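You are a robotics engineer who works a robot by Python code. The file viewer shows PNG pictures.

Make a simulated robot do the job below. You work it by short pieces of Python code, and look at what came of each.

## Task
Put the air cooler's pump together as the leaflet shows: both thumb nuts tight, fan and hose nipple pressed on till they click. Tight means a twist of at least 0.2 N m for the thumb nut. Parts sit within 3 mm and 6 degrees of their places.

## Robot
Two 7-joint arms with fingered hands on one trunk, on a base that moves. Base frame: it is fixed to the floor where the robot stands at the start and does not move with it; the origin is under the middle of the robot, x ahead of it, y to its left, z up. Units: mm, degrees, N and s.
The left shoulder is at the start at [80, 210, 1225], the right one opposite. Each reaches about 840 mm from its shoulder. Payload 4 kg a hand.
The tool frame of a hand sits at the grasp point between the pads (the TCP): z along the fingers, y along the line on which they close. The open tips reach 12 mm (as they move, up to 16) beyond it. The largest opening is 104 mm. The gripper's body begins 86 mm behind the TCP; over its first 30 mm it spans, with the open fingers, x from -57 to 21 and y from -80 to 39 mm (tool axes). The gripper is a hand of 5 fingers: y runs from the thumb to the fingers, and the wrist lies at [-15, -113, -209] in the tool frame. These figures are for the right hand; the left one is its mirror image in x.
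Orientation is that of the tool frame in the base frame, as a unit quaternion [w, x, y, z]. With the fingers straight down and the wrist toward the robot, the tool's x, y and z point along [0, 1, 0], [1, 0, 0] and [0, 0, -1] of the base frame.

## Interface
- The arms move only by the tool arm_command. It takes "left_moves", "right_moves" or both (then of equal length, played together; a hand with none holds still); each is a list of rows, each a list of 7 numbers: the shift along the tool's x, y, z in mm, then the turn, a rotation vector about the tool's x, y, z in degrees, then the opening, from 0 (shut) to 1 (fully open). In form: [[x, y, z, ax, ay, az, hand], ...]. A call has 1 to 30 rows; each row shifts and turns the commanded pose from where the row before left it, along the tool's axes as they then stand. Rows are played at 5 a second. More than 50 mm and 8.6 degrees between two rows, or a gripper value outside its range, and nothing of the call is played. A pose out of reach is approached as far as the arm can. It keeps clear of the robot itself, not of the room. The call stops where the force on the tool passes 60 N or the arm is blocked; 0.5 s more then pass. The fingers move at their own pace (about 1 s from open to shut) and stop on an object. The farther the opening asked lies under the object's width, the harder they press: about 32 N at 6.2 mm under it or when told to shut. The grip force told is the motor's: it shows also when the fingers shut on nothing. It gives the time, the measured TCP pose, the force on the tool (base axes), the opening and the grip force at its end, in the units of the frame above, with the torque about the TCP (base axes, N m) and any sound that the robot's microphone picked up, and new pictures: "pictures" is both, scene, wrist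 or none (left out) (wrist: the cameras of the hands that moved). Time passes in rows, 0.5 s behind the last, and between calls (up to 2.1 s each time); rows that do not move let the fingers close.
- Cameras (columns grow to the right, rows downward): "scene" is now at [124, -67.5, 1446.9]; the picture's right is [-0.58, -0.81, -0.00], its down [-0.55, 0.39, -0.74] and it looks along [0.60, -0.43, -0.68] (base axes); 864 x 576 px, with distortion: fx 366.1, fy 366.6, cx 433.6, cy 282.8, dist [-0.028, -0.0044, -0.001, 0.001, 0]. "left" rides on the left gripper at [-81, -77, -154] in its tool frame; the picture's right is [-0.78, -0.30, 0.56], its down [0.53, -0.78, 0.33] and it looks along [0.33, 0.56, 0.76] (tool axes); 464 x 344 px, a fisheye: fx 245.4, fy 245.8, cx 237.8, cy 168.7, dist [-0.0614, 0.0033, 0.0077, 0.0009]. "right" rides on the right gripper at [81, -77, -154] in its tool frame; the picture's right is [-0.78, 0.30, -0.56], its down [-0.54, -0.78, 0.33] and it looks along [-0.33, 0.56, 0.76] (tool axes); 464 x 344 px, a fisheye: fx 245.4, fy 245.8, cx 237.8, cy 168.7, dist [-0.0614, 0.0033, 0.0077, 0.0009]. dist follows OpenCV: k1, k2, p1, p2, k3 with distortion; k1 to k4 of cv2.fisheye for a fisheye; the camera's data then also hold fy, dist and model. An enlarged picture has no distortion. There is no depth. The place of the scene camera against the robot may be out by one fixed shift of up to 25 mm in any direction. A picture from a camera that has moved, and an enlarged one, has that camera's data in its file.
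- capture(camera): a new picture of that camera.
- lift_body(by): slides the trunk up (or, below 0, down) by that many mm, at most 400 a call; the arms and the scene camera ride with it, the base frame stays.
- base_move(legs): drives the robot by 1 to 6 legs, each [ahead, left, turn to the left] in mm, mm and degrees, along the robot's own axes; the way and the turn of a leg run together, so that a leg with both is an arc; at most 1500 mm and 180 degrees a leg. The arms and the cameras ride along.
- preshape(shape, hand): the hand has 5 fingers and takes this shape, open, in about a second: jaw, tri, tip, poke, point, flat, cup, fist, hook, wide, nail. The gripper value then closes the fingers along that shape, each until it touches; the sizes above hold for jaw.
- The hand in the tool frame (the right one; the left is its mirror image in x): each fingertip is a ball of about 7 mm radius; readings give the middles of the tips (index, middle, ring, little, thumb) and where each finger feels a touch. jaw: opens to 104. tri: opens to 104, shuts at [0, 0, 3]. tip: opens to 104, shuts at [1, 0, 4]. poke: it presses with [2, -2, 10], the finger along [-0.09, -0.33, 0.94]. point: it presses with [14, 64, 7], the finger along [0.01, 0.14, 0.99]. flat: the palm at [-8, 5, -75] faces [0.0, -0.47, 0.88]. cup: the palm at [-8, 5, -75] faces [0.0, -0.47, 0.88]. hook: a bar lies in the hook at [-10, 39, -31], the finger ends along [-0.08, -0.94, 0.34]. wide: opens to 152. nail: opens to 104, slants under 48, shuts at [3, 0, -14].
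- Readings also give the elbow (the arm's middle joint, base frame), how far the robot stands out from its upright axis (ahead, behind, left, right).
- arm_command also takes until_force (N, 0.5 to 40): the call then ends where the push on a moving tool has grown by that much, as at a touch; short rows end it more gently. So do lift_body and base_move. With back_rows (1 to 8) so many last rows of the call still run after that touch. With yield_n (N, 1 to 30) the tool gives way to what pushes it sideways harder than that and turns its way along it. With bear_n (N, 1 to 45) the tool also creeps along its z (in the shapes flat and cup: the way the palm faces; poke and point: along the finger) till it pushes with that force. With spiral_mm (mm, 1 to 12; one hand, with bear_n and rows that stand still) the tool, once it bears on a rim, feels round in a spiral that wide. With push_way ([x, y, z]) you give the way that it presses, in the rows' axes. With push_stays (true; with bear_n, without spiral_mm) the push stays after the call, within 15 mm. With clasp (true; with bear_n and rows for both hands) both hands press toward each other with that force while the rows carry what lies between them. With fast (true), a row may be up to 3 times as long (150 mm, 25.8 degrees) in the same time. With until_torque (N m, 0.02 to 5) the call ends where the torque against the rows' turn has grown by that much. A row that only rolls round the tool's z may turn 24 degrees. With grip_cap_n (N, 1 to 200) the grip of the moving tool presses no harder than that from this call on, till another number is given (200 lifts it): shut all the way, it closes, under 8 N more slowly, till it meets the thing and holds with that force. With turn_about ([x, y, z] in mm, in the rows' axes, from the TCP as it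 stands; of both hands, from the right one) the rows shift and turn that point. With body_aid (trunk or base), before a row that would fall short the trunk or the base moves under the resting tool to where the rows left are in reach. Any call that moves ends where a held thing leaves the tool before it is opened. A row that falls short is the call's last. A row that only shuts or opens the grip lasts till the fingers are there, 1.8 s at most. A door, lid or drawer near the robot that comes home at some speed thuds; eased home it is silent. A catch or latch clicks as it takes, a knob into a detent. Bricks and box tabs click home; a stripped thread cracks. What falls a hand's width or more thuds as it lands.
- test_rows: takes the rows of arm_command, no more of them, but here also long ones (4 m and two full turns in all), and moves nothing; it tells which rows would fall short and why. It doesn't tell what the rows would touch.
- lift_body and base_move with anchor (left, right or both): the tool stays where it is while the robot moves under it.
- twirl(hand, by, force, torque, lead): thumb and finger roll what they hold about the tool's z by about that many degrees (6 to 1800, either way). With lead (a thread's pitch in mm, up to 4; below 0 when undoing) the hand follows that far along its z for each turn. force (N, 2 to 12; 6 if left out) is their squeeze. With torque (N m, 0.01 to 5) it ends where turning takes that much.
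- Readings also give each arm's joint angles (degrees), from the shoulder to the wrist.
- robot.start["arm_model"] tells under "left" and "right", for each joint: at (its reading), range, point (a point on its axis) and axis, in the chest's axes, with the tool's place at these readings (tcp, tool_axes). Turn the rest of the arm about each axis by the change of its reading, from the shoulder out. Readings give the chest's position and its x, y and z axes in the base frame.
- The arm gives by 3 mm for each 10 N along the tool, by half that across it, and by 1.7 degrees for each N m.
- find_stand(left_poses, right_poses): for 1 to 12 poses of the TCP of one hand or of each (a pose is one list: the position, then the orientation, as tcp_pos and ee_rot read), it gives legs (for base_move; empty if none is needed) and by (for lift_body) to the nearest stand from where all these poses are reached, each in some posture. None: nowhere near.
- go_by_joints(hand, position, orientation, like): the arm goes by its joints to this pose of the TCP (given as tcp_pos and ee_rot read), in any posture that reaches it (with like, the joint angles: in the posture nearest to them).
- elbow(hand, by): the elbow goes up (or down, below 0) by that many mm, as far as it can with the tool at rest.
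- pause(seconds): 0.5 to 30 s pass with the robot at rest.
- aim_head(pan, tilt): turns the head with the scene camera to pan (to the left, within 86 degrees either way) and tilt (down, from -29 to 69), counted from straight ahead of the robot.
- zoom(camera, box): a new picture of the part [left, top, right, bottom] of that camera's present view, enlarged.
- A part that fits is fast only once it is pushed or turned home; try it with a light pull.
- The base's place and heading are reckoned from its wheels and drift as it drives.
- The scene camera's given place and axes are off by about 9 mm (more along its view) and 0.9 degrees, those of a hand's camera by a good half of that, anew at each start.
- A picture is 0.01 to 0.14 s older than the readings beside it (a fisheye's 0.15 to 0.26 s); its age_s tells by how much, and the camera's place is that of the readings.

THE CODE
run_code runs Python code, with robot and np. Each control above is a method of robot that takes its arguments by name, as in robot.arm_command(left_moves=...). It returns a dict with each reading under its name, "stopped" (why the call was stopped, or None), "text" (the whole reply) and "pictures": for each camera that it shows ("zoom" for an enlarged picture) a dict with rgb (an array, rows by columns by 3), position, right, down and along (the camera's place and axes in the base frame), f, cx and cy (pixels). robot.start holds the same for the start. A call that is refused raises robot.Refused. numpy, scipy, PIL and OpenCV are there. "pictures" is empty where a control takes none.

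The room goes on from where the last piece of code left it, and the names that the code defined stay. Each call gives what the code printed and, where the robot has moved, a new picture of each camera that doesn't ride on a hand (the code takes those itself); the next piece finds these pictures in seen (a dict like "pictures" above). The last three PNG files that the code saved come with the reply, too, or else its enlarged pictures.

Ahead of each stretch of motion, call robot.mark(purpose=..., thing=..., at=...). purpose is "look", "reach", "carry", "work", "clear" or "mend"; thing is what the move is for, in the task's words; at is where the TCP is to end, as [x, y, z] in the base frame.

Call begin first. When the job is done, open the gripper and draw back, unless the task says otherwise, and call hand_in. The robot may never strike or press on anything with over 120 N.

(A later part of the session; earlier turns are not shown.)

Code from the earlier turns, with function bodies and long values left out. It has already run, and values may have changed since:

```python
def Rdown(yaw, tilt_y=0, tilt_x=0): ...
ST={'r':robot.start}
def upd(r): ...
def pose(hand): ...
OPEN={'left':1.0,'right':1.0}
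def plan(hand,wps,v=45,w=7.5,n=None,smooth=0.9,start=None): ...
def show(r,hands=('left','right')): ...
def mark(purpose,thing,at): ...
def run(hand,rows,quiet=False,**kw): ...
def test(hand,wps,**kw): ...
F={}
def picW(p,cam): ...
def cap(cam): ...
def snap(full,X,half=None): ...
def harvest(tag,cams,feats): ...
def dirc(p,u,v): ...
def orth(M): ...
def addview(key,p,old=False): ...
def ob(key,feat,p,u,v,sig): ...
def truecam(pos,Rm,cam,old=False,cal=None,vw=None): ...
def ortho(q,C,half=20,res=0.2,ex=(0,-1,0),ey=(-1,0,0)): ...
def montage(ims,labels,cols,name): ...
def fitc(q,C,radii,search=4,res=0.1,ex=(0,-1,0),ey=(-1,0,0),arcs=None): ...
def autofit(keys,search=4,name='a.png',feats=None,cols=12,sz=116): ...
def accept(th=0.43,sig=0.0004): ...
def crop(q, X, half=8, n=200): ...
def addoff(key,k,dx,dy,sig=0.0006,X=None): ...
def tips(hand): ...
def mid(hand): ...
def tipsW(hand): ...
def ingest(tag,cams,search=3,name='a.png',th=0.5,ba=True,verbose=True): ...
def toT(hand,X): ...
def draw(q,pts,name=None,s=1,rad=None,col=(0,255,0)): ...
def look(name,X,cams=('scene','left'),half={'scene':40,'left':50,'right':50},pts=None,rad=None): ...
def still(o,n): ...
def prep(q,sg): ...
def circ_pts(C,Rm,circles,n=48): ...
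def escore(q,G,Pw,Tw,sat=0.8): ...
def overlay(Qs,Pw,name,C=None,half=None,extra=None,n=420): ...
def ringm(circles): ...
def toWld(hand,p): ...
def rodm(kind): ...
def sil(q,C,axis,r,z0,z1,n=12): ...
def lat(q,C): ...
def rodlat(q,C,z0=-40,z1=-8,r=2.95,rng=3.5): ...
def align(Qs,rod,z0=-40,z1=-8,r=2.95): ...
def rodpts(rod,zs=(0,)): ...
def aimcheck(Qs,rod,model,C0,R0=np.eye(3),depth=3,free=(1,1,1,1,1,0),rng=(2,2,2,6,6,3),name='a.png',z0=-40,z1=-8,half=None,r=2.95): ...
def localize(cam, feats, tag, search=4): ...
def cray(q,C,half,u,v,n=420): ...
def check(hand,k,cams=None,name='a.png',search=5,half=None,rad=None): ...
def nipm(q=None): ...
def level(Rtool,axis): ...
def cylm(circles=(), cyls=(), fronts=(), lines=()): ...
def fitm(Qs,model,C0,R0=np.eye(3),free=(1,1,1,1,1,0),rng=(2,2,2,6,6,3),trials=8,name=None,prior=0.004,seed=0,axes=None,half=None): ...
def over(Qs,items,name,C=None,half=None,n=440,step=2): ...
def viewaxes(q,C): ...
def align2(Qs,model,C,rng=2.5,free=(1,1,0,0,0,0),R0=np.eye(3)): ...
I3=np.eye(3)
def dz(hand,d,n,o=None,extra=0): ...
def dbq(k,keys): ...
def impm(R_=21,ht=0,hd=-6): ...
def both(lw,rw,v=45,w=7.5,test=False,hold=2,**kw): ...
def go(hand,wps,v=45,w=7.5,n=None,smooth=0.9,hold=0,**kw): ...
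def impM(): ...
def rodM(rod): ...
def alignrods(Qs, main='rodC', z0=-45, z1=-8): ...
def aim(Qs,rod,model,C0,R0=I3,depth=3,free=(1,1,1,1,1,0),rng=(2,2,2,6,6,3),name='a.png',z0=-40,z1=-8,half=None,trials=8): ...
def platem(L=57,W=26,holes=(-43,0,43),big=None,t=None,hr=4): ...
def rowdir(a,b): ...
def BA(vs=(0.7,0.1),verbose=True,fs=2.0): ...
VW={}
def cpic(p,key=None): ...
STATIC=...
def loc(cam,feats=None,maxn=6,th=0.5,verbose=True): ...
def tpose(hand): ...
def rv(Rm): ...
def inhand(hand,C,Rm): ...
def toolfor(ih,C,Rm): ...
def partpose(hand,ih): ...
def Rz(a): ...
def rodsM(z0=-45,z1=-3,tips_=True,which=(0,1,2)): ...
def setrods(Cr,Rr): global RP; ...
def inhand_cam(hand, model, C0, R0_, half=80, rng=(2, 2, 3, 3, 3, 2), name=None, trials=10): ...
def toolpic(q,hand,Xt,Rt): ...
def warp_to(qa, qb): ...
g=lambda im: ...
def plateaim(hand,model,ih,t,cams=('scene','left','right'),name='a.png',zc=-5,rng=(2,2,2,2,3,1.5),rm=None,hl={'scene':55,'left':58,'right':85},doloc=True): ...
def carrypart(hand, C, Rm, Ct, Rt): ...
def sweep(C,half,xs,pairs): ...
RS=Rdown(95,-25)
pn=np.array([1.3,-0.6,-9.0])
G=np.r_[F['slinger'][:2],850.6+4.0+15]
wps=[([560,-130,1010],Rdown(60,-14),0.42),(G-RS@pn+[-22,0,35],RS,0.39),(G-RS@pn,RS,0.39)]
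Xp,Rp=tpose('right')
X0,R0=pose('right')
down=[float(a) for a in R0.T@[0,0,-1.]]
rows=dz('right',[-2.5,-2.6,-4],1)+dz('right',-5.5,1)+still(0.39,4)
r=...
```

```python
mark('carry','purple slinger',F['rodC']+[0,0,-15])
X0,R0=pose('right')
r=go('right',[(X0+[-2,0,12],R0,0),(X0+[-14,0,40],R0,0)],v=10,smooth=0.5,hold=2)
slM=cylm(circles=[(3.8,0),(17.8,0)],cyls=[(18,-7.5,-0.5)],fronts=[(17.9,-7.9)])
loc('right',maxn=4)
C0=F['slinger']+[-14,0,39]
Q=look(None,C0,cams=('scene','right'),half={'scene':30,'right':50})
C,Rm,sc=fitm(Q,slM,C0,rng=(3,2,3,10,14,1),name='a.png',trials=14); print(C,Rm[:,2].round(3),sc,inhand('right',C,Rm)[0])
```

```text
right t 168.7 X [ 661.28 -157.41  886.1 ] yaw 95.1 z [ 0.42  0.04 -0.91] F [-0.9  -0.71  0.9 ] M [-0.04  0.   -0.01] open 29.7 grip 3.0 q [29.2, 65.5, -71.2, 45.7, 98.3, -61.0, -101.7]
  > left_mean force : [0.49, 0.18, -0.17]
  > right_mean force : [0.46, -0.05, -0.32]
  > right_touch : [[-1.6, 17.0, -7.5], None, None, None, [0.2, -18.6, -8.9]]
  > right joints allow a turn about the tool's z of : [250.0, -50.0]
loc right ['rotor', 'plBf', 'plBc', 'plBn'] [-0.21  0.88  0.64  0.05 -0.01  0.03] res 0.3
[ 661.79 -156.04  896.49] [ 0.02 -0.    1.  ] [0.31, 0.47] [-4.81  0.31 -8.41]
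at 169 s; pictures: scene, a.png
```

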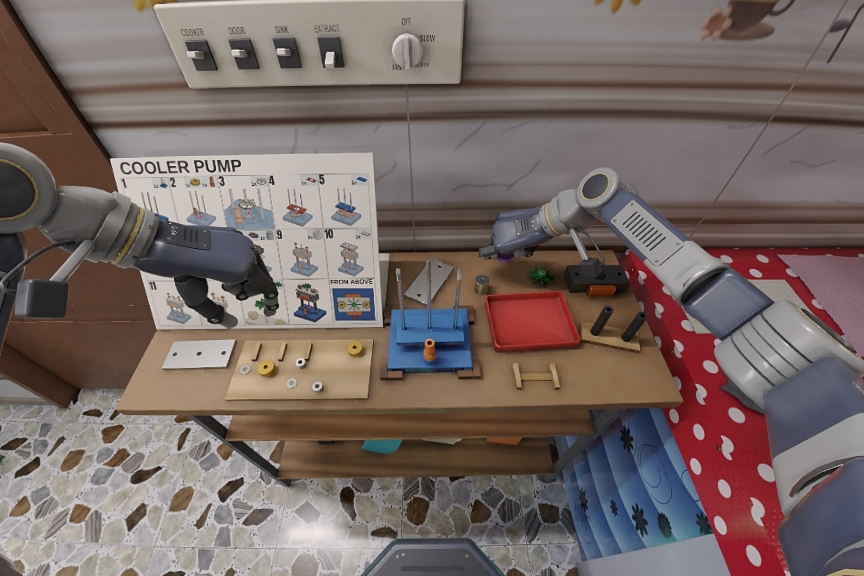

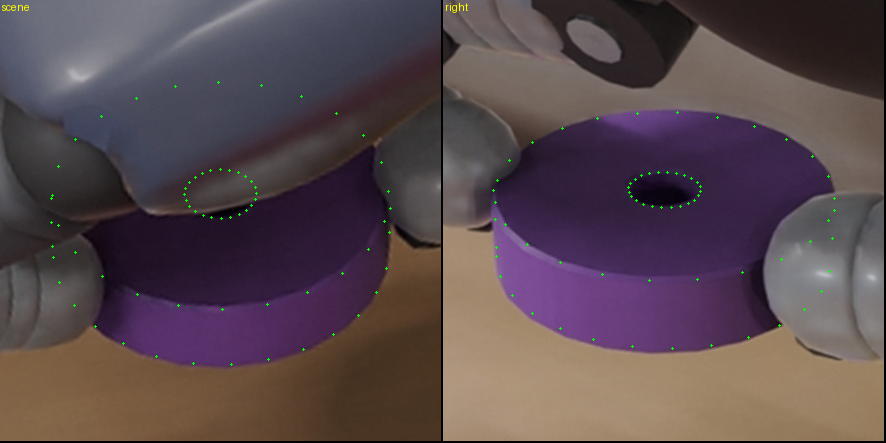

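```python
ih=inhand('right',C,Rm); X0,R0=pose('right')
Rl=level(R0,Rm[:,2]); R1=Rz(-23)@Rl
tgt=F['rodC']+[0,0,6+8]-R1@ih[0]
wps=[(X0+[-20,0,45],Rl,0),([580,-120,1070],Rz(-12)@Rl,0),(tgt+[10,-12,12],R1,0),(tgt,R1,0)]
test('right',wps,v=30)
r=go('right',wps,v=30,smooth=1.0,hold=2)
for c in('left','right'): loc(c,maxn=4,verbose=False)
Q=look(None,F['rodC']+[0,0,-3],cams=('scene','left','right'),half={'scene':35,'left':32,'right':55})
C0,R0_=partpose('right',ih)
C,Rm,d,d2=aim(Q,'rodC',slM,C0,depth=8,z0=-45,z1=-16,half=30,rng=(2,2,2,6,6,1))
```

```text
14 every row is in reach
right fingertips at the last pose, as now bent (base frame): [[646.0, -400.0, 1074.0], [623.0, -413.0, 1117.0], [630.0, -423.0, 1130.0], [635.0, -428.0, 1140.0], [616.0, -434.0, 1076.0]]
right t 172.3 X [ 484.97   -3.36 1062.6 ] yaw 72.2 z [ 0.42 -0.14 -0.9 ] F [-0.17 -0.62 -0.3 ] M [ 0.02  0.01 -0.06] open 29.6 grip 2.9 q [29.3, 86.2, -80.7, 108.1, 61.6, -64.9, 1.2]
  > left_mean force : [0.25, 0.06, -0.33]
  > right_mean force : [-0.07, -0.06, -0.22]
  > right_touch : [[-1.7, 17.6, -7.7], None, None, None, [-0.7, -17.7, -8.6]]
  > right joints allow a turn about the tool's z of : [80.0, -180.0]
  rod in scene 0.05 0.65;  rod in left -0.05 0.65;  rod in right 0.3 0.73;
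   scene shift [0.03 0.17] lat -2.63 [0.36];   left shift [-0.59 -0.23] lat -0.85 [0.56];   right shift [-0.01  0.11] lat -2.89 [0.53];
mouth - tip [-1.51  2.65  9.11] by laterals [-0.87  2.73] axis [-0.03  0.04  1.  ] [0.33, 0.42, 0.52]
at 172 s; pictures: scene, a.png
```

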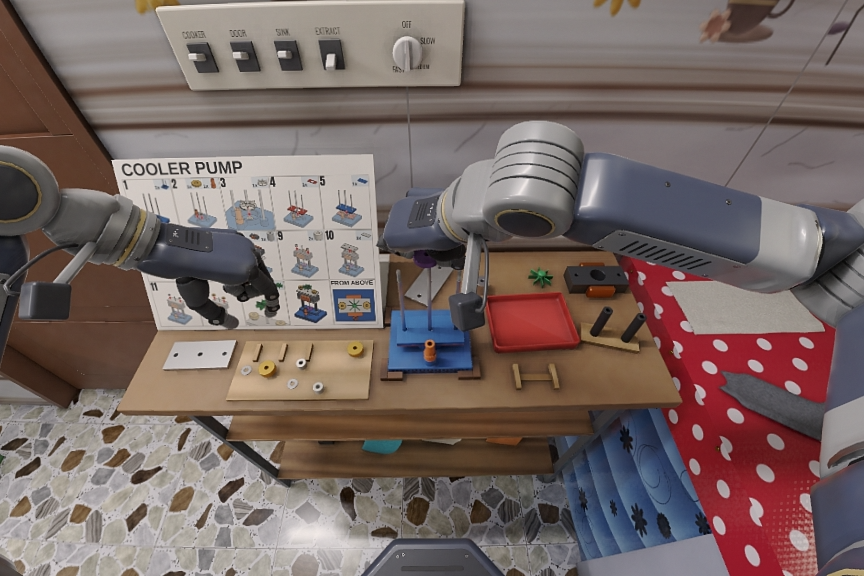

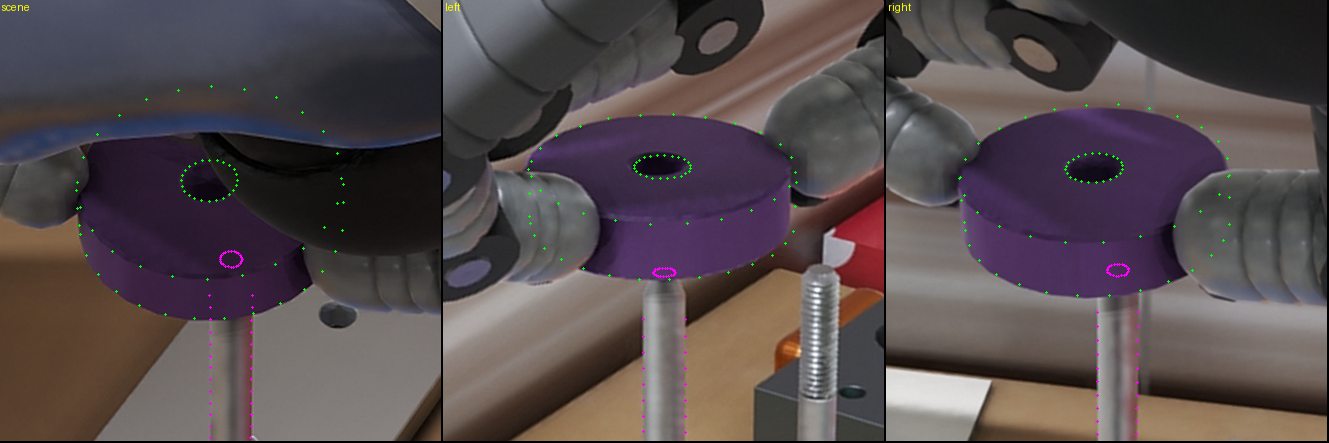

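```python
X0,R0=pose('right'); c=np.r_[-d2,0]
r=go('right',[(X0+c+[0,0,-3],R0,0),(X0+c+[0,0,-23],R0,0)],v=4,smooth=0.3,until_force=2.5)
Q=look('a.png',F['rodC']+[0,0,-8],cams=('scene','left','right'),half={'scene':30,'left':28,'right':45})
```

```text
right t 174.2 X [ 486.32   -4.74 1039.8 ] yaw 72.2 z [ 0.42 -0.14 -0.9 ] F [-0.86 -0.8   0.9 ] M [-0.01  0.01  0.03] open 29.6 grip 3.2 q [30.1, 83.2, -83.5, 108.3, 58.1, -62.9, 1.0]
  > right_touch : [[-2.1, 17.2, -8.4], None, None, None, [-0.5, -17.8, -10.0]]
  > right joints allow a turn about the tool's z of : [80.0, -180.0]
at 174 s; pictures: scene, a.png
```

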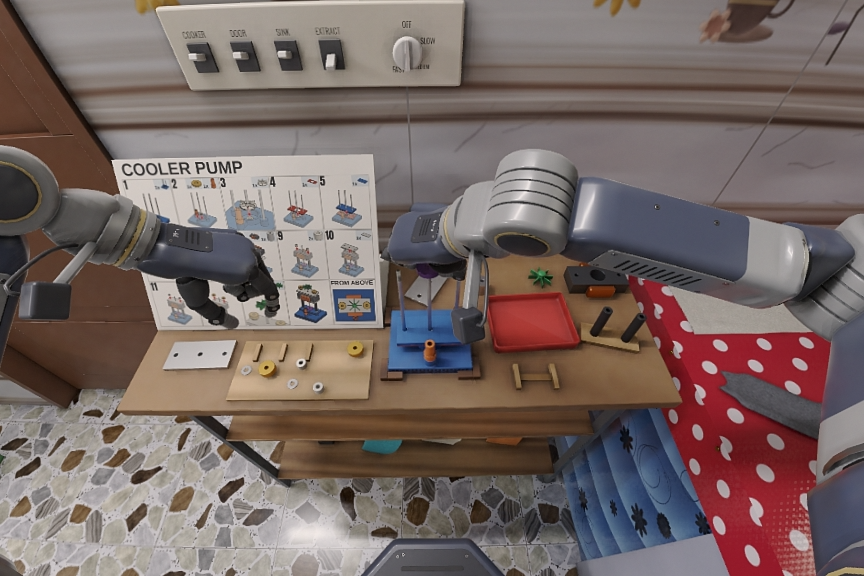

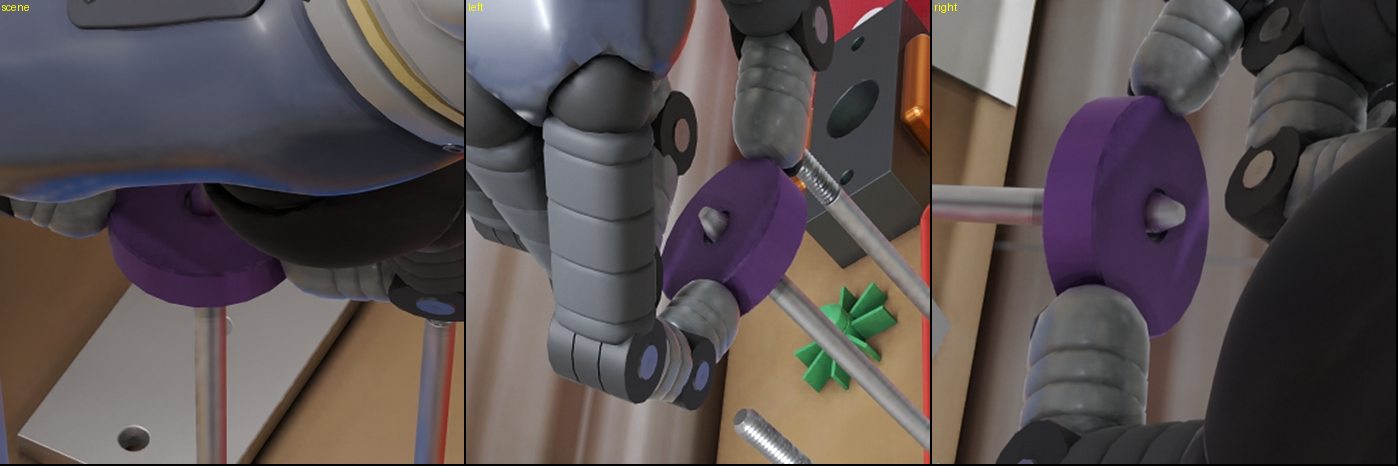

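```python
mark('clear','purple slinger',pose('right')[0]+[0,0,30])
r=run('right',still(0.39,1))
RT=Rdown(35,0,-5); mtR=np.array([0.7,-0.5,3.3])
X0,R0=pose('right')
mark('reach','black spacer tube',F['tubeL']-[0,0,8])
r=go('right',[(X0+[-3,0,30],R0,0.39),([480,-130,1075],Rdown(55,-12,-2),0.6),(F['tubeL']+[0,0,50],RT,0.8)],v=38,smooth=0.6)
r=upd(robot.preshape(shape='tip',hand='right')); OPEN['right']=1.0
r=go('right',[(F['tubeL']+[0,0,10]-RT@mtR,RT,0.3)],v=16,hold=2,grip_cap_n=200)
STATIC.remove('tubeL'); STATIC.remove('tubeR')
loc('right',maxn=4); Xp,Rp=tpose('right'); print('pinch',Xp+Rp@mtR,tips('right')[[0,4]])
o=check('right','tubeL',cams=('scene','right'))
Q=look(None,[484,-4,900],cams=('scene','left'),half={'scene':40,'left':35})
C,Rm,sc=fitm(Q,slM,[483.8,-4.3,904.5],rng=(1.5,1.5,2,2,2,1),name='b.png',half=45); print('slinger',C,Rm[:,2].round(3),sc)
```

```text
right t 175.5 X [ 486.37   -4.61 1039.9 ] yaw 72.2 z [ 0.42 -0.14 -0.9 ] F [0.87 1.02 0.4 ] M [-0.01 -0.01 -0.01] open 41.1 grip 0.0 q [30.1, 83.2, -83.4, 108.3, 58.1, -62.9, 1.0]
  > left_mean force : [-0.1, -0.04, 0.07]
  > right_mean force : [0.02, 0.2, -0.06]
  > right joints allow a turn about the tool's z of : [80.0, -180.0]
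  > heard : thud
right t 178.8 X [ 494.66 -302.34  978.4 ] yaw 34.9 z [ 0.07  0.05 -1.  ] F [-0.46 -0.2  -0.3 ] M [ 0.01 -0.02  0.01] open 83.1 grip 0.0 q [77.7, 66.5, -79.4, 98.5, 81.7, -63.2, -20.5]
  > right joints allow a turn about the tool's z of : [170.0, -160.0]
right t 181.6 X [ 498.72 -303.44  943.6 ] yaw 34.9 z [ 0.07  0.05 -1.  ] F [-1.21 -0.73 -0.2 ] M [ 0.01  0.02 -0.01] open 30.0 grip 0.2 q [78.1, 62.2, -82.3, 96.4, 78.7, -60.6, -23.5]
  > left_mean force : [0.03, 0.01, 0.24]
  > right_mean force : [0.11, 0.29, 0.22]
  > right joints allow a turn about the tool's z of : [170.0, -160.0]
loc right ['staL', 'rotor', 'plBn', 'plBc'] [ 0.6   0.44 -1.66 -0.03  0.05 -0.02] res 0.2
pinch [ 498.6  -302.67  938.51] [[  1.   15.2   3.3]
 [ -0.3 -20.1   2.4]]
scene tubeL [ 496.48 -301.86  929.8 ] d [0.1 0. ] sc 0.60 tool [ 2.53 -2.13 13.67]
right tubeL [ 496.08 -301.76  929.8 ] d [-0.3  0.1] sc 0.65 tool [ 2.84 -2.4  13.65]
slinger [485.48  -4.02 903.01] [-0.01  0.02  1.  ] [0.67, 0.66]
at 182 s; pictures: scene, a.png, b.png
```

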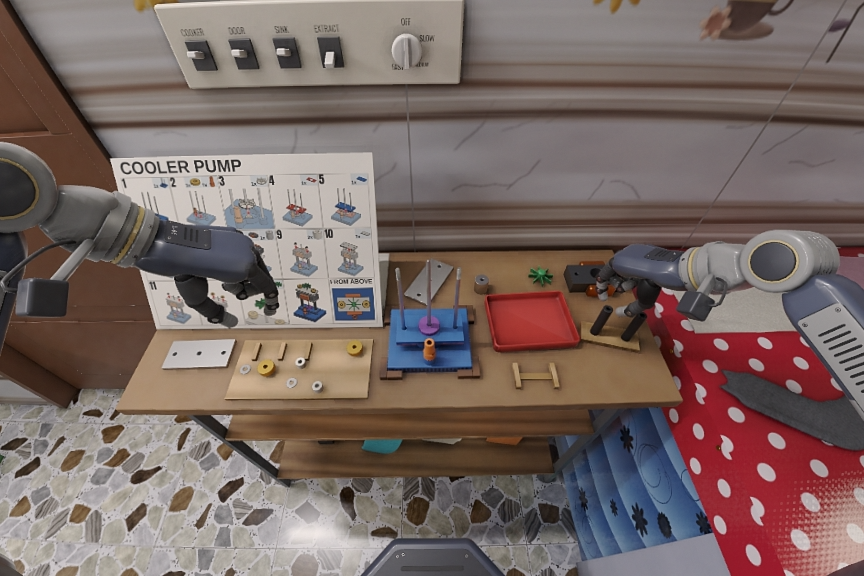

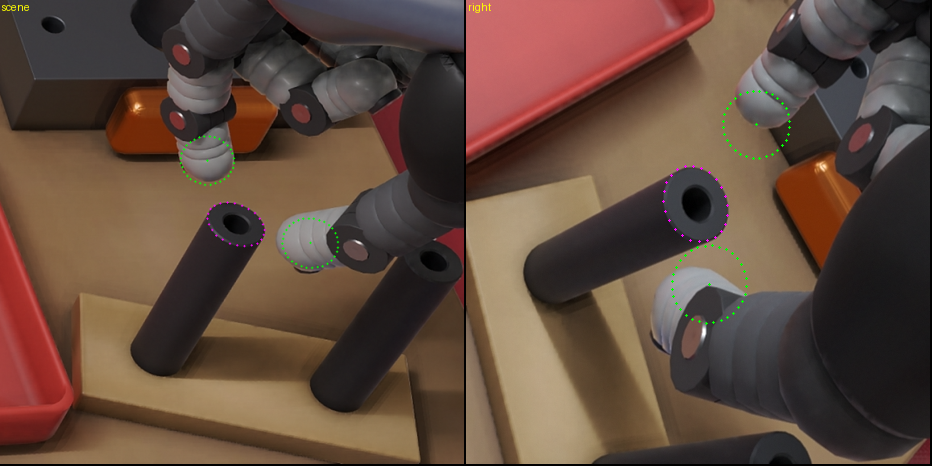

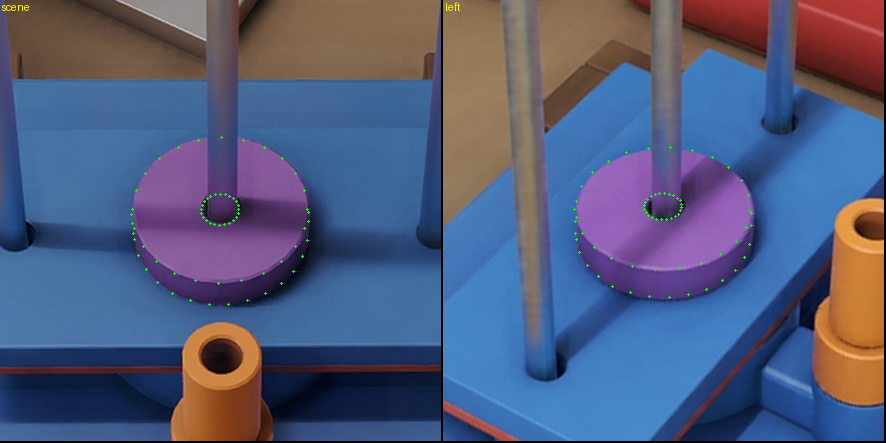

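```python
X0,R0=pose('right')
rows=plan('right',[(X0+[-2.2,0.8,-6],R0,0.3),(X0+[-2.2,0.8,-18.7],R0,0.25)],v=7,smooth=0.3)+still(0,1)
r=run('right',rows,grip_cap_n=10); print(tips('right')[[0,4]])
mark('carry','black spacer tube',F['rodL']+[0,0,-28])
r=run('right',dz('right',14,3),until_force=4)
tubM=cylm(circles=[(3.9,0),(7.9,0)],cyls=[(8,-68.5,-1)],fronts=[(7.9,-69.2)])
Q=look('a.png',F['tubeL']+[0,0,-25],cams=('scene','right'),half={'scene':45,'right':60})
```

```text
right t 184.0 X [ 495.74 -301.55  925.8 ] yaw 34.9 z [ 0.07  0.05 -1.  ] F [-0.05 -0.13  0.8 ] M [-0.01  0.01  0.  ] open 14.0 grip 10.4 q [79.2, 60.4, -84.9, 95.9, 77.5, -58.4, -24.9]
  > right_touch : [[-0.4, 9.4, 3.3], None, None, None, [0.5, -5.8, 3.4]]
  > right joints allow a turn about the tool's z of : [110.0, -160.0]
[[  1.   14.1   2.4]
 [  0.6 -11.9   2.6]]
right t 185.0 X [ 495.7  -302.22  939.2 ] yaw 34.9 z [ 0.07  0.05 -1.  ] F [-0.47 -0.42 -0.1 ] M [-0.02 -0.02  0.01] open 13.5 grip 10.1 q [78.7, 61.8, -83.3, 96.6, 78.4, -59.8, -23.8]
  > right_touch : [[0.7, 8.9, 3.3], None, None, None, [1.6, -5.7, 2.9]]
  > right joints allow a turn about the tool's z of : [170.0, -160.0]
at 185 s; pictures: scene, a.png
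```

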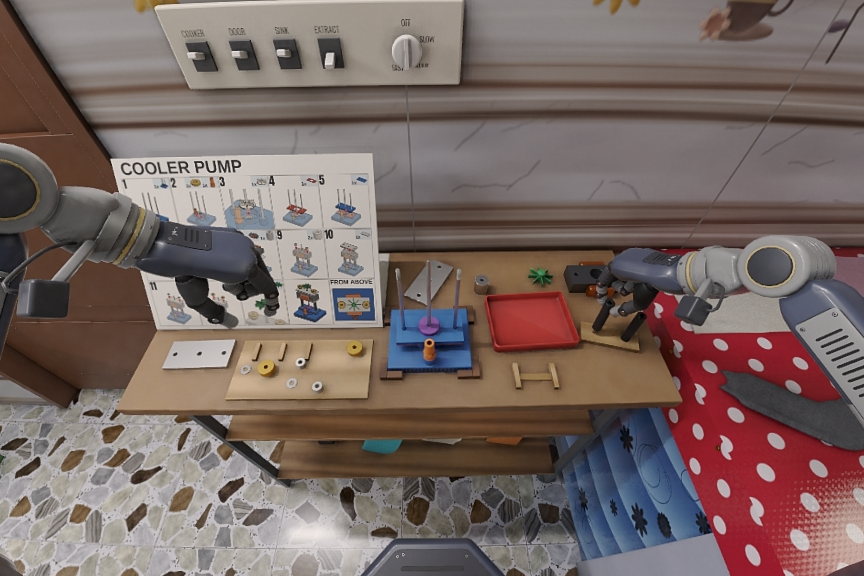

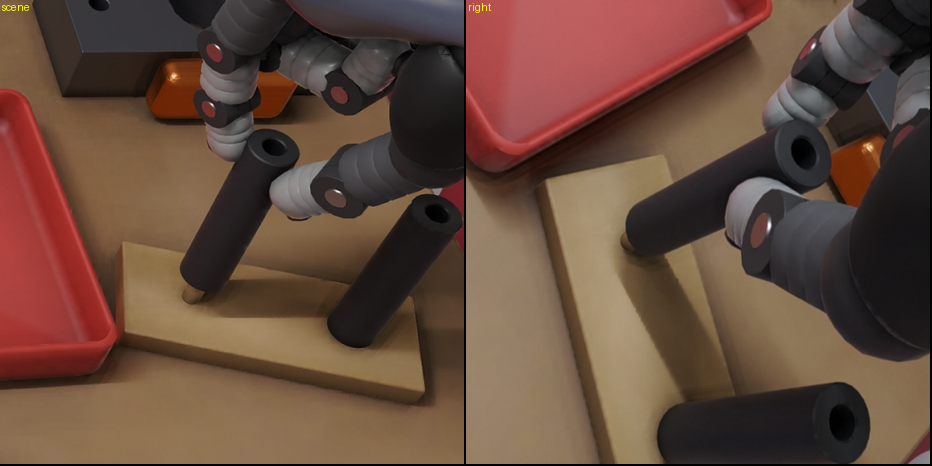

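```python
X0,R0=pose('right')
r=go('right',[(X0+[0,0,62],R0,0)],v=16,hold=2)
loc('right',maxn=4)
C0=F['tubeL']+[0,0,76]
Q=look(None,C0+[0,0,-45],cams=('scene','right'),half={'scene':55,'right':70})
C,Rm,sc=fitm(Q,tubM,C0,rng=(2,2,2,5,5,1),name='a.png',trials=14,half=65); print(C,Rm[:,2].round(3),sc,inhand('right',C,Rm)[0])
```

```text
right t 186.7 X [ 494.32 -302.81 1001.2 ] yaw 34.9 z [ 0.07  0.05 -1.  ] F [ 0.06 -0.41  0.2 ] M [-0.01 -0.01 -0.01] open 13.5 grip 9.9 q [77.0, 68.8, -77.1, 99.3, 83.4, -65.2, -18.6]
  > left_mean force : [0.42, -0.23, -0.43]
  > right_mean force : [0.25, -0.07, -0.18]
  > right_touch : [[-0.5, 8.7, 3.6], None, None, None, [0.8, -6.0, 3.6]]
  > right joints allow a turn about the tool's z of : [170.0, -160.0]
loc right ['rotor', 'plBn', 'plBc', 'plBf'] [-0.19  0.26 -0.5  -0.05  0.03  0.01] res 0.3
[ 498.59 -300.76 1005.26] [0.04 0.   1.  ] [0.77, 0.65] [-1.04  5.18 -4.19]
at 187 s; pictures: scene, a.png
```

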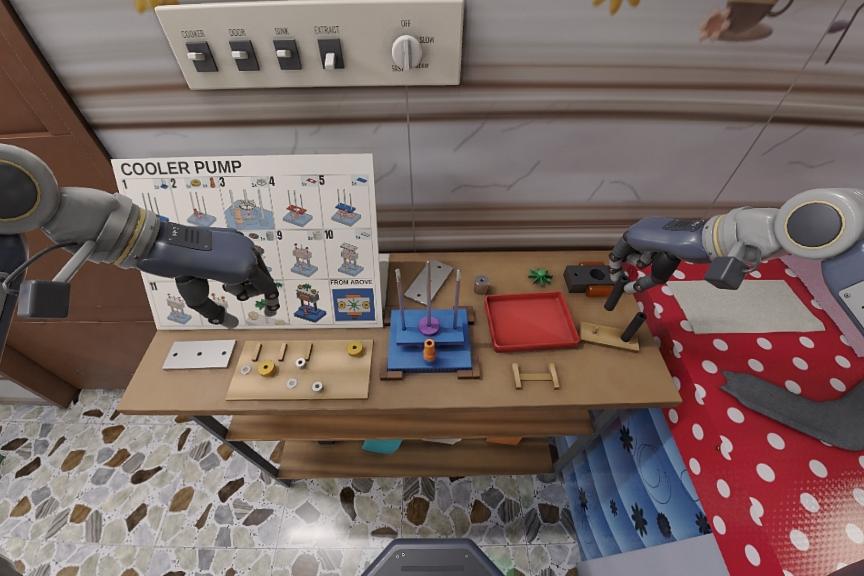

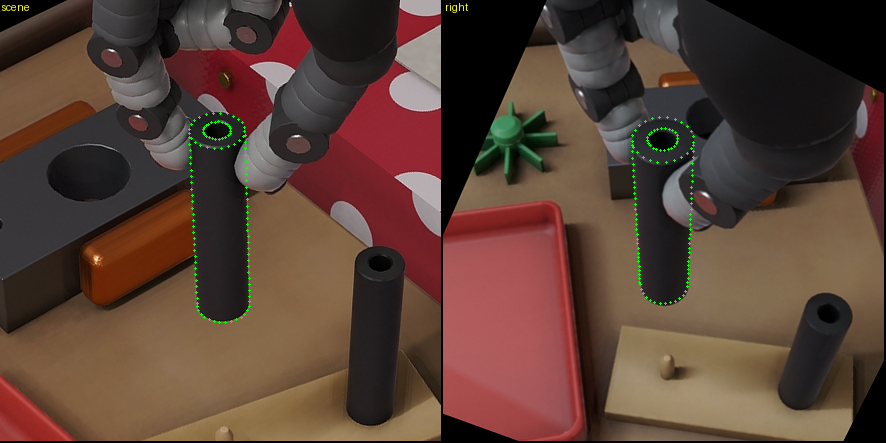

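```python
ih=inhand('right',C,Rm); X0,R0=pose('right')
R1=Rz(12)@level(R0,Rm[:,2])
tgt=F['rodL']+[0,0,6+69.2]-R1@ih[0]
wps=[([470,-160,1120],Rz(8)@R0,0),(tgt+[-14,-25,24],R1,0),(tgt,R1,0)]
test('right',wps,v=34)
r=go('right',wps,v=34,smooth=1.0,hold=3)
STATIC+=['nipTop']
def tubeaim(rod,ih):
    for c in('left','right'): loc(c,[k for k in STATIC if k!='nipTop'],maxn=4,verbose=False)
    Q=look(None,F[rod]+[0,0,22],cams=('scene','left','right'),half={'scene':55,'left':52,'right':65})
    C0,R0_=partpose('right',ih)
    return aim(Q,rod,tubM,C0,R0_,depth=69.2,z0=-30,z1=-3,half=62,rng=(3,3,2,3,3,1),trials=12)
C,Rm,d,d2=tubeaim('rodL',ih)
```

```text
14 every row is in reach
right fingertips at the last pose, as now bent (base frame): [[661.0, -376.0, 1111.0], [644.0, -393.0, 1171.0], [647.0, -409.0, 1177.0], [650.0, -421.0, 1183.0], [638.0, -387.0, 1109.0]]
right t 190.9 X [ 481.08   36.27 1112.6 ] yaw 47.1 z [ 0.1   0.07 -0.99] F [ 0.5  0.1 -0.1] M [-0.01  0.03  0.  ] open 14.2 grip 10.7 q [25.3, 94.3, -75.2, 100.6, 73.6, -66.0, 31.6]
  > left_mean force : [-0.1, 0.07, -0.12]
  > right_mean force : [0.31, 0.02, -0.15]
  > right_touch : [[0.4, 7.7, 2.5], None, None, None, [1.5, -7.5, 3.3]]
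  > right joints allow a turn about the tool's z of : [130.0, -130.0]
  rod in scene 0.2 0.79;  rod in left -0.2 0.63;  rod in right 0.35 0.65;
   scene shift [0.04 0.02] lat 1.25 [0.64];   left shift [-0.12 -0.05] lat -0.80 [0.74];   right shift [-1.12  0.65] lat 0.04 [0.66];
mouth - tip [ 1.7  -0.99  5.6 ] by laterals [ 1.44 -0.46] axis [-0.03 -0.    1.  ] [0.64, 0.74, 0.31]
at 191 s; pictures: scene, a.png
```

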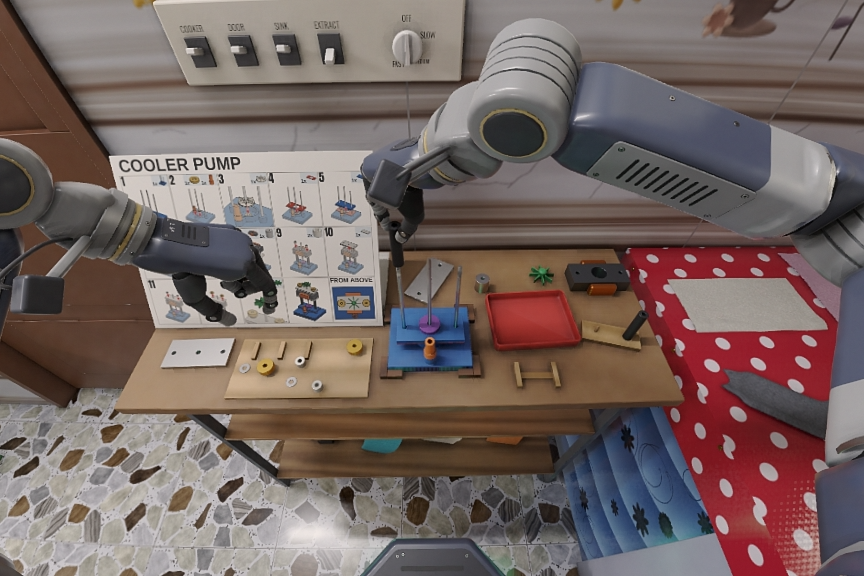

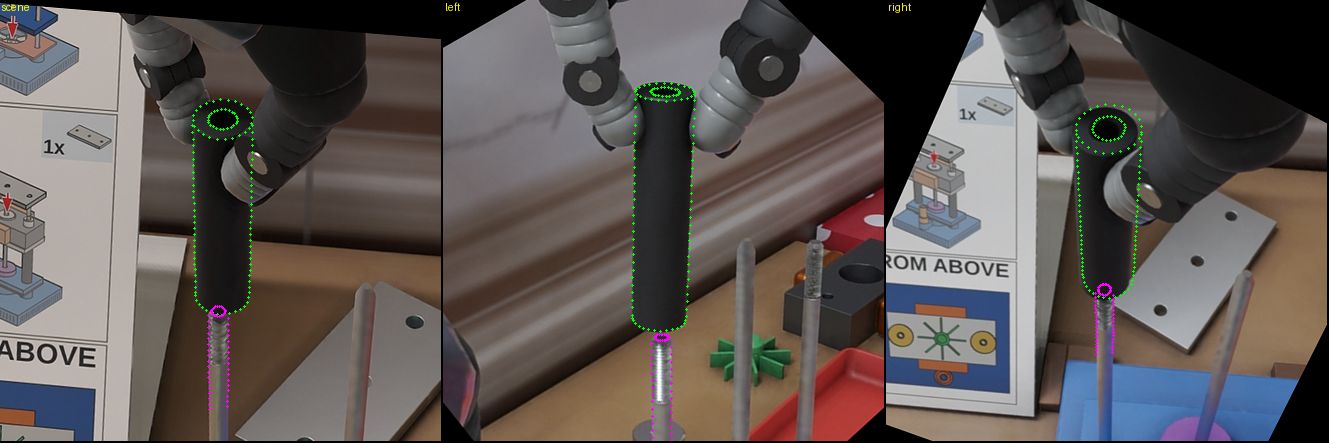

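```python
def tubestart(rod,C,Rm,d,depth=16):
    B=C-69.2*Rm[:,2]; Rl=level(I3,Rm[:,2])
    X1,R1=carrypart('right',B,I3,B+np.r_[-d[:2],-1.5],Rl)
    r=go('right',[(X1,R1,0),(X1+[0,0,-depth+1.5],R1,0)],v=3.5,w=1.5,smooth=0.2,until_force=2.5,hold=1)
    return look('a.png',F[rod]+[0,0,15],cams=('scene','left','right'),half={'scene':45,'left':45,'right':60})
Q=tubestart('rodL',C,Rm,np.array([1.6,-0.85]))
```

```text
right t 192.7 X [ 480.74   38.09 1096.8 ] yaw 46.9 z [ 0.07  0.07 -0.99] F [-0.3  0.2  0.6] M [ 0.01  0.01 -0.01] open 14.2 grip 10.2 q [24.6, 92.4, -76.5, 99.6, 73.3, -65.6, 31.3]
  > right_touch : [[-0.4, 8.7, 3.2], None, None, None, [1.2, -7.2, 3.8]]
  > right joints allow a turn about the tool's z of : [130.0, -130.0]
at 193 s; pictures: scene, a.png
```

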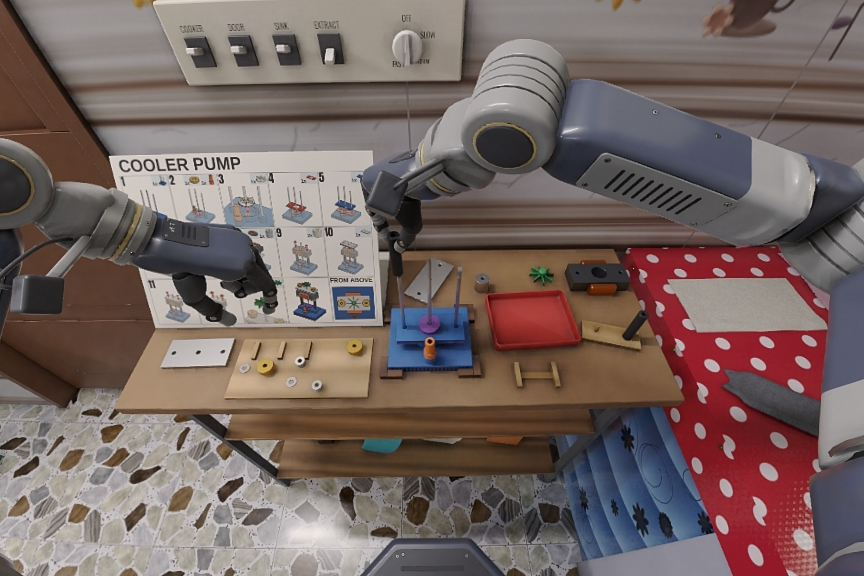

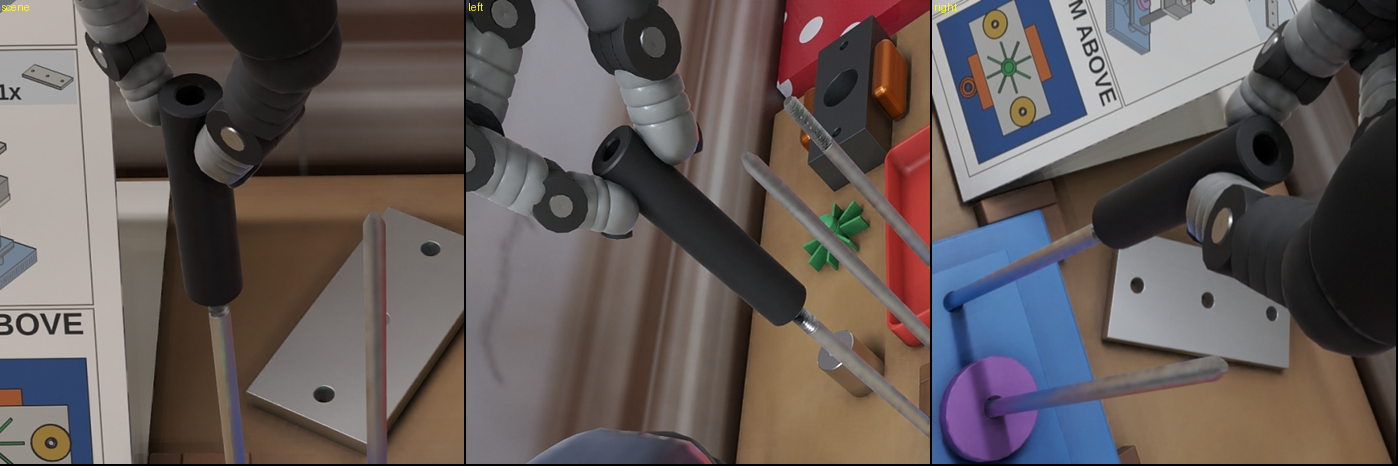

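```python
X0,R0=pose('right')
r=go('right',[(X0+[0,0,-76],R0,0)],v=8,until_force=4)
if not r['stopped']:
    mark('clear','black spacer tube',pose('right')[0]+[0,0,60])
    r=run('right',still(0.27,1))
Q=look('a.png',[484,20,960],cams=('scene','left','right'),half={'scene':75,'left':70,'right':80})
```

```text
right t 196.4 X [ 482.47   35.56 1020.1 ] yaw 46.9 z [ 0.07  0.07 -0.99] F [ 0.04 -0.09  0.9 ] M [-0.   -0.02 -0.03] open 14.2 grip 9.7 q [26.1, 83.7, -86.0, 101.5, 62.3, -58.0, 33.6]
  > right_touch : [[-0.2, 7.9, 3.1], None, None, None, [1.1, -6.5, 2.8]]
  > right joints allow a turn about the tool's z of : [160.0, -170.0]
right t 197.9 X [ 482.1    36.16 1021.1 ] yaw 46.9 z [ 0.07  0.07 -0.99] F [-0.35  0.07 -0.4 ] M [-0.01  0.01  0.01] open 30.4 grip 0.1 q [26.1, 83.8, -86.0, 101.5, 62.4, -58.1, 33.6]
  > left_mean force : [0.01, -0.22, -0.09]
  > right_mean force : [0.08, 0.29, -0.08]
  > right joints allow a turn about the tool's z of : [160.0, -170.0]
at 198 s; pictures: scene, a.png
```

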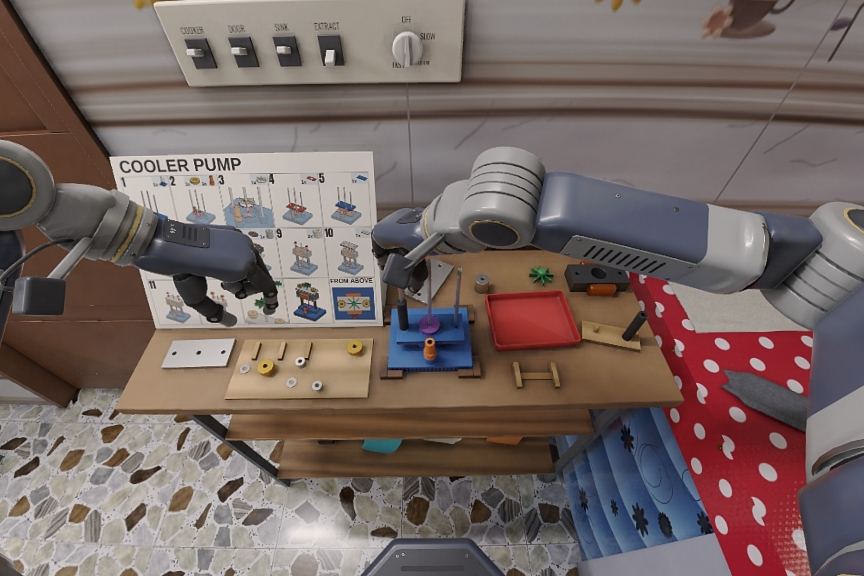

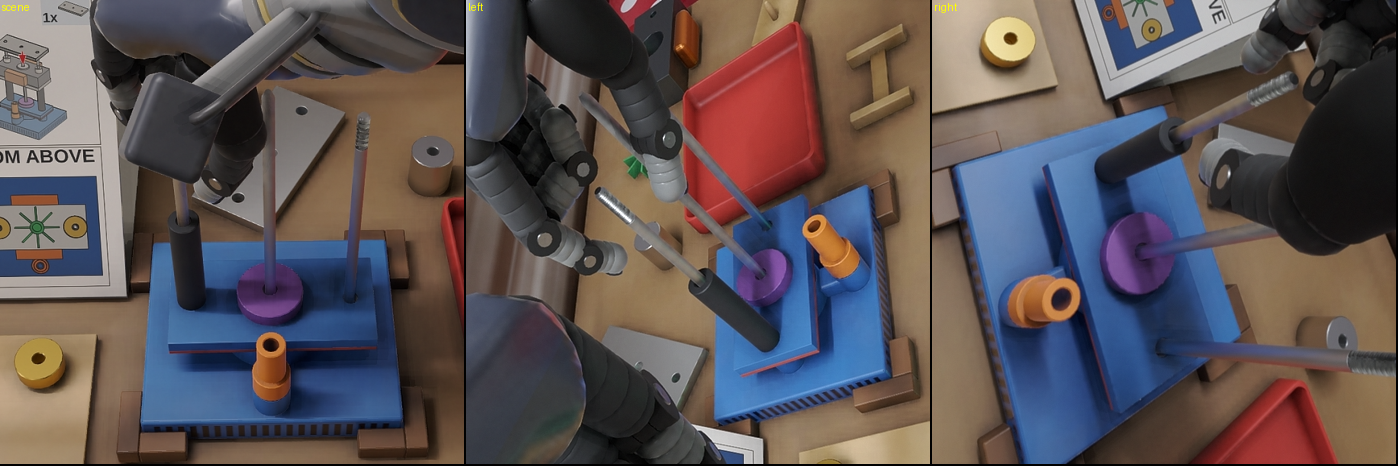

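```python
RT=Rdown(35,0,-5); X0,R0=pose('right')
mark('reach','black spacer tube',F['tubeR']-[0,0,8])
Gt=F['tubeR']+[0,0,10]-RT@mtR
r=go('right',[(X0+[0,0,62],R0,0.27),([478,-110,1085],RT,0.27),(Gt+[0,12,50],RT,0.27),(Gt,RT,0.27)],v=40,smooth=0.6,hold=2)
STATIC.remove('nipTop')
loc('right',maxn=4); Xp,Rp=tpose('right'); print('pinch',Xp+Rp@mtR,tips('right')[[0,4]])
o=check('right','tubeR',cams=('scene','right'))
```

```text
right t 202.0 X [ 484.35 -352.78  940.1 ] yaw 35.2 z [ 0.07  0.05 -1.  ] F [-0.28 -0.12  0.5 ] M [-0.01  0.02  0.01] open 30.5 grip 0.0 q [84.0, 66.5, -84.4, 92.8, 88.6, -59.8, -33.7]
  > left_mean force : [0.25, -0.09, -0.05]
  > right_mean force : [-0.17, 0.09, -0.03]
  > right joints allow a turn about the tool's z of : [180.0, -150.0]
loc right ['staL', 'rotor', 'plBn', 'plBc'] [-0.59 -1.85 -0.36 -0.09  0.07 -0.03] res 0.3
pinch [ 482.98 -354.45  936.28] [[  0.5  20.7   4.1]
 [  0.5 -21.8   2.4]]
scene tubeR [ 482.93 -354.22  929.84] d [-0.1  0. ] sc 0.57 tool [-0.38 -2.9  10.04]
right tubeR [ 482.53 -354.12  929.84] d [-0.5  0.1] sc 0.64 tool [-0.06 -3.16 10.02]
at 202 s; pictures: scene, a.png
```

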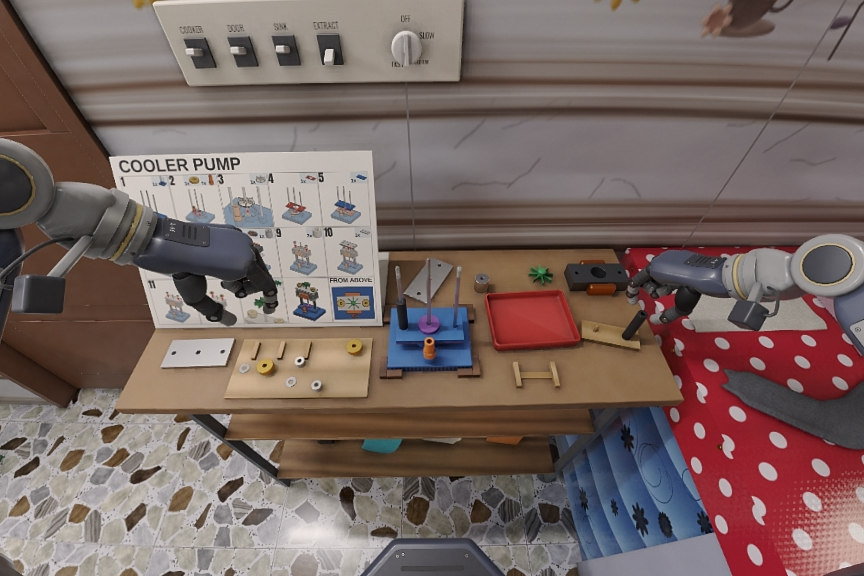

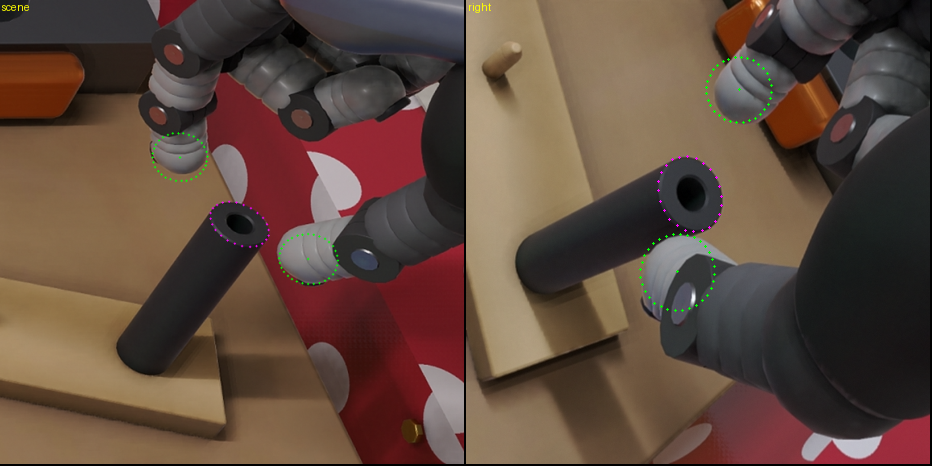

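```python
X0,R0=pose('right')
rows=plan('right',[(X0+[-0.4,0,-16.5],R0,0.27)],v=7)+still(0,1)
r=run('right',rows,grip_cap_n=10)
X0,R0=pose('right'); ih=(np.array([0.5,1.6,-6.2]),R0.T)
mark('carry','black spacer tube',F['rodR']+[0,0,-28])
R1=Rz(18)@R0; tgt=F['rodR']+[0,0,7+69.2]-R1@ih[0]
wps=[(X0+[0,0,55],R0,0),([478,-200,1110],Rz(10)@R0,0),(tgt+[-3,-22,16],R1,0),(tgt,R1,0)]
r=go('right',wps,v=30,smooth=0.8,hold=3)
C,Rm,d,d2=tubeaim('rodR',ih)
```

```text
right t 204.4 X [ 482.49 -351.72  926.5 ] yaw 35.2 z [ 0.07  0.05 -1.  ] F [-0.32 -0.03 -0.3 ] M [ 0.03 -0.01 -0.03] open 14.3 grip 4.5 q [84.4, 64.6, -85.6, 92.2, 87.3, -58.7, -34.9]
  > right_touch : [[-1.3, 7.5, 2.9], None, None, None, [-2.0, -9.5, 2.2]]
  > right joints allow a turn about the tool's z of : [180.0, -150.0]
right t 208.9 X [ 484.02  -50.26 1112.2 ] yaw 53.0 z [ 0.06  0.07 -1.  ] F [0.29 0.34 0.3 ] M [ 0.02  0.03 -0.03] open 11.6 grip 4.4 q [41.8, 94.2, -74.2, 101.8, 90.7, -62.7, 9.3]
  > left_mean force : [0.04, -0.1, 0.17]
  > right_mean force : [-0.16, -0.08, -0.02]
  > right_touch : [[-1.2, 6.6, 4.0], None, None, None, [-1.9, -7.9, 3.6]]
  > right joints allow a turn about the tool's z of : [30.0, -130.0]
  rod in scene -0.0 0.65;  rod in left -0.2 0.81;  rod in right 0.45 0.52;
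   scene shift [1.52 0.62] lat 3.44 [0.72];   left shift [-0.15 -1.31] lat -1.01 [0.69];   right shift [-0.04  0.01] lat 2.59 [0.68];
mouth - tip [ 2.3  -2.19  4.48] by laterals [ 2.55 -2.91] axis [ 0.01 -0.    1.  ] [0.2, 0.56, 0.67]
at 209 s; pictures: scene, a.png
```

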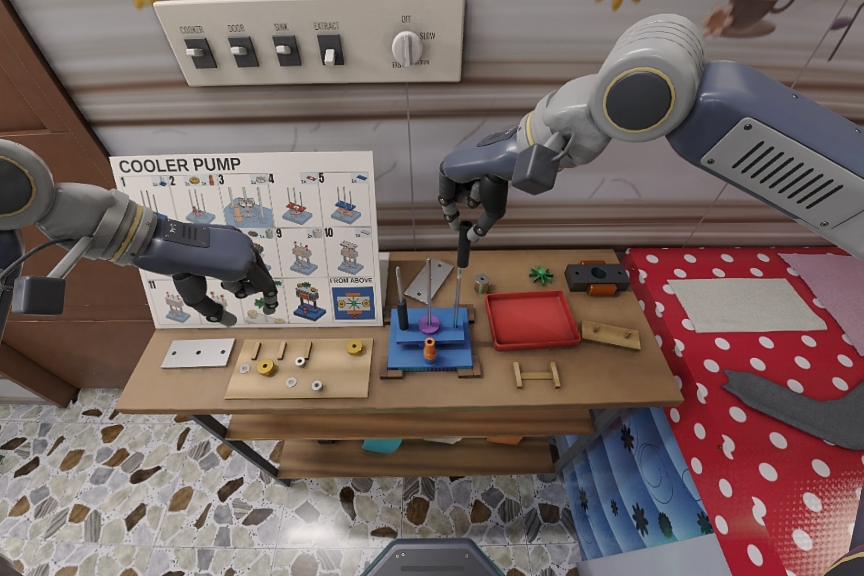

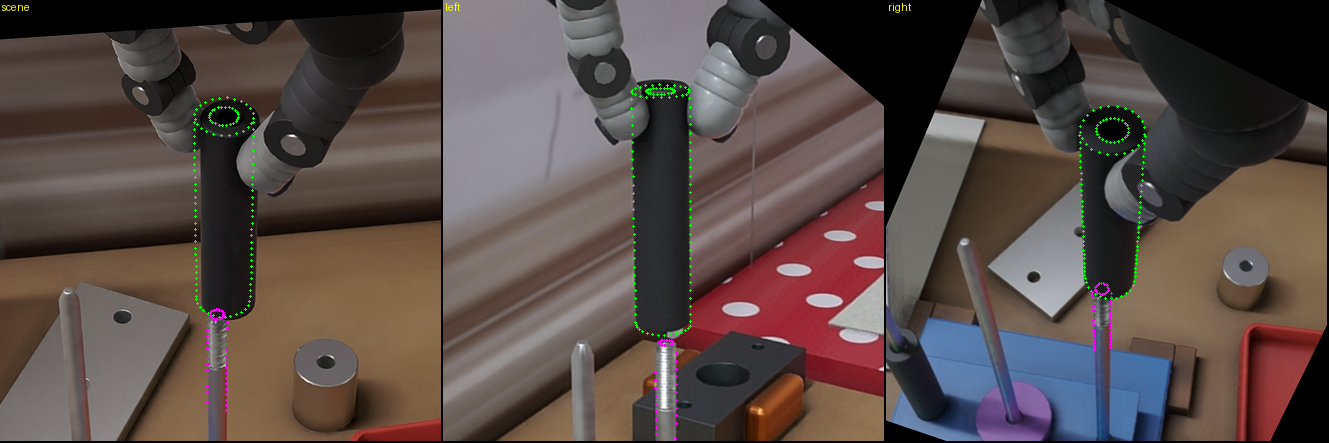

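```python
r=upd(robot.pause(seconds=0.6)); show(r,['right'])
ih=inhand('right',C,Rm)
C,Rm,d,d2=tubeaim('rodR',ih)
print(VW[(ST['r']['time'],'right')],VW[(ST['r']['time'],'left')])
```

```text
right t 209.5 X [ 484.08  -50.12 1112.3 ] yaw 53.0 z [ 0.06  0.07 -1.  ] F [ 0.16 -0.37 -0.5 ] M [-0.02  0.    0.02] open 11.6 grip 4.1 q [41.8, 94.2, -74.2, 101.7, 90.7, -62.7, 9.3]
  > left_mean force : [-0.09, -0.34, -0.02]
  > right_mean force : [-0.4, -0.19, -0.39]
  > right_touch : [[-1.0, 7.2, 4.1], None, None, None, [-2.0, -8.2, 3.7]]
  rod in scene 0.1 0.64;  rod in left -0.35 0.81;  rod in right 0.35 0.51;
   scene shift [0.23 0.22] lat 3.31 [0.72];   left shift [-0.44 -0.62] lat 0.15 [0.7];   right shift [-0.07  0.08] lat 3.36 [0.67];
mouth - tip [ 1.25 -3.24  4.85] by laterals [ 1.69 -3.29] axis [ 0.01 -0.    1.  ] [0.66, 0.61, 0.67]
[ 0.23  0.28  0.11  0.04 -0.01 -0.06] [ 0.9  -0.36  0.22 -0.05 -0.12  0.  ]
at 210 s; pictures: scene, a.png
```

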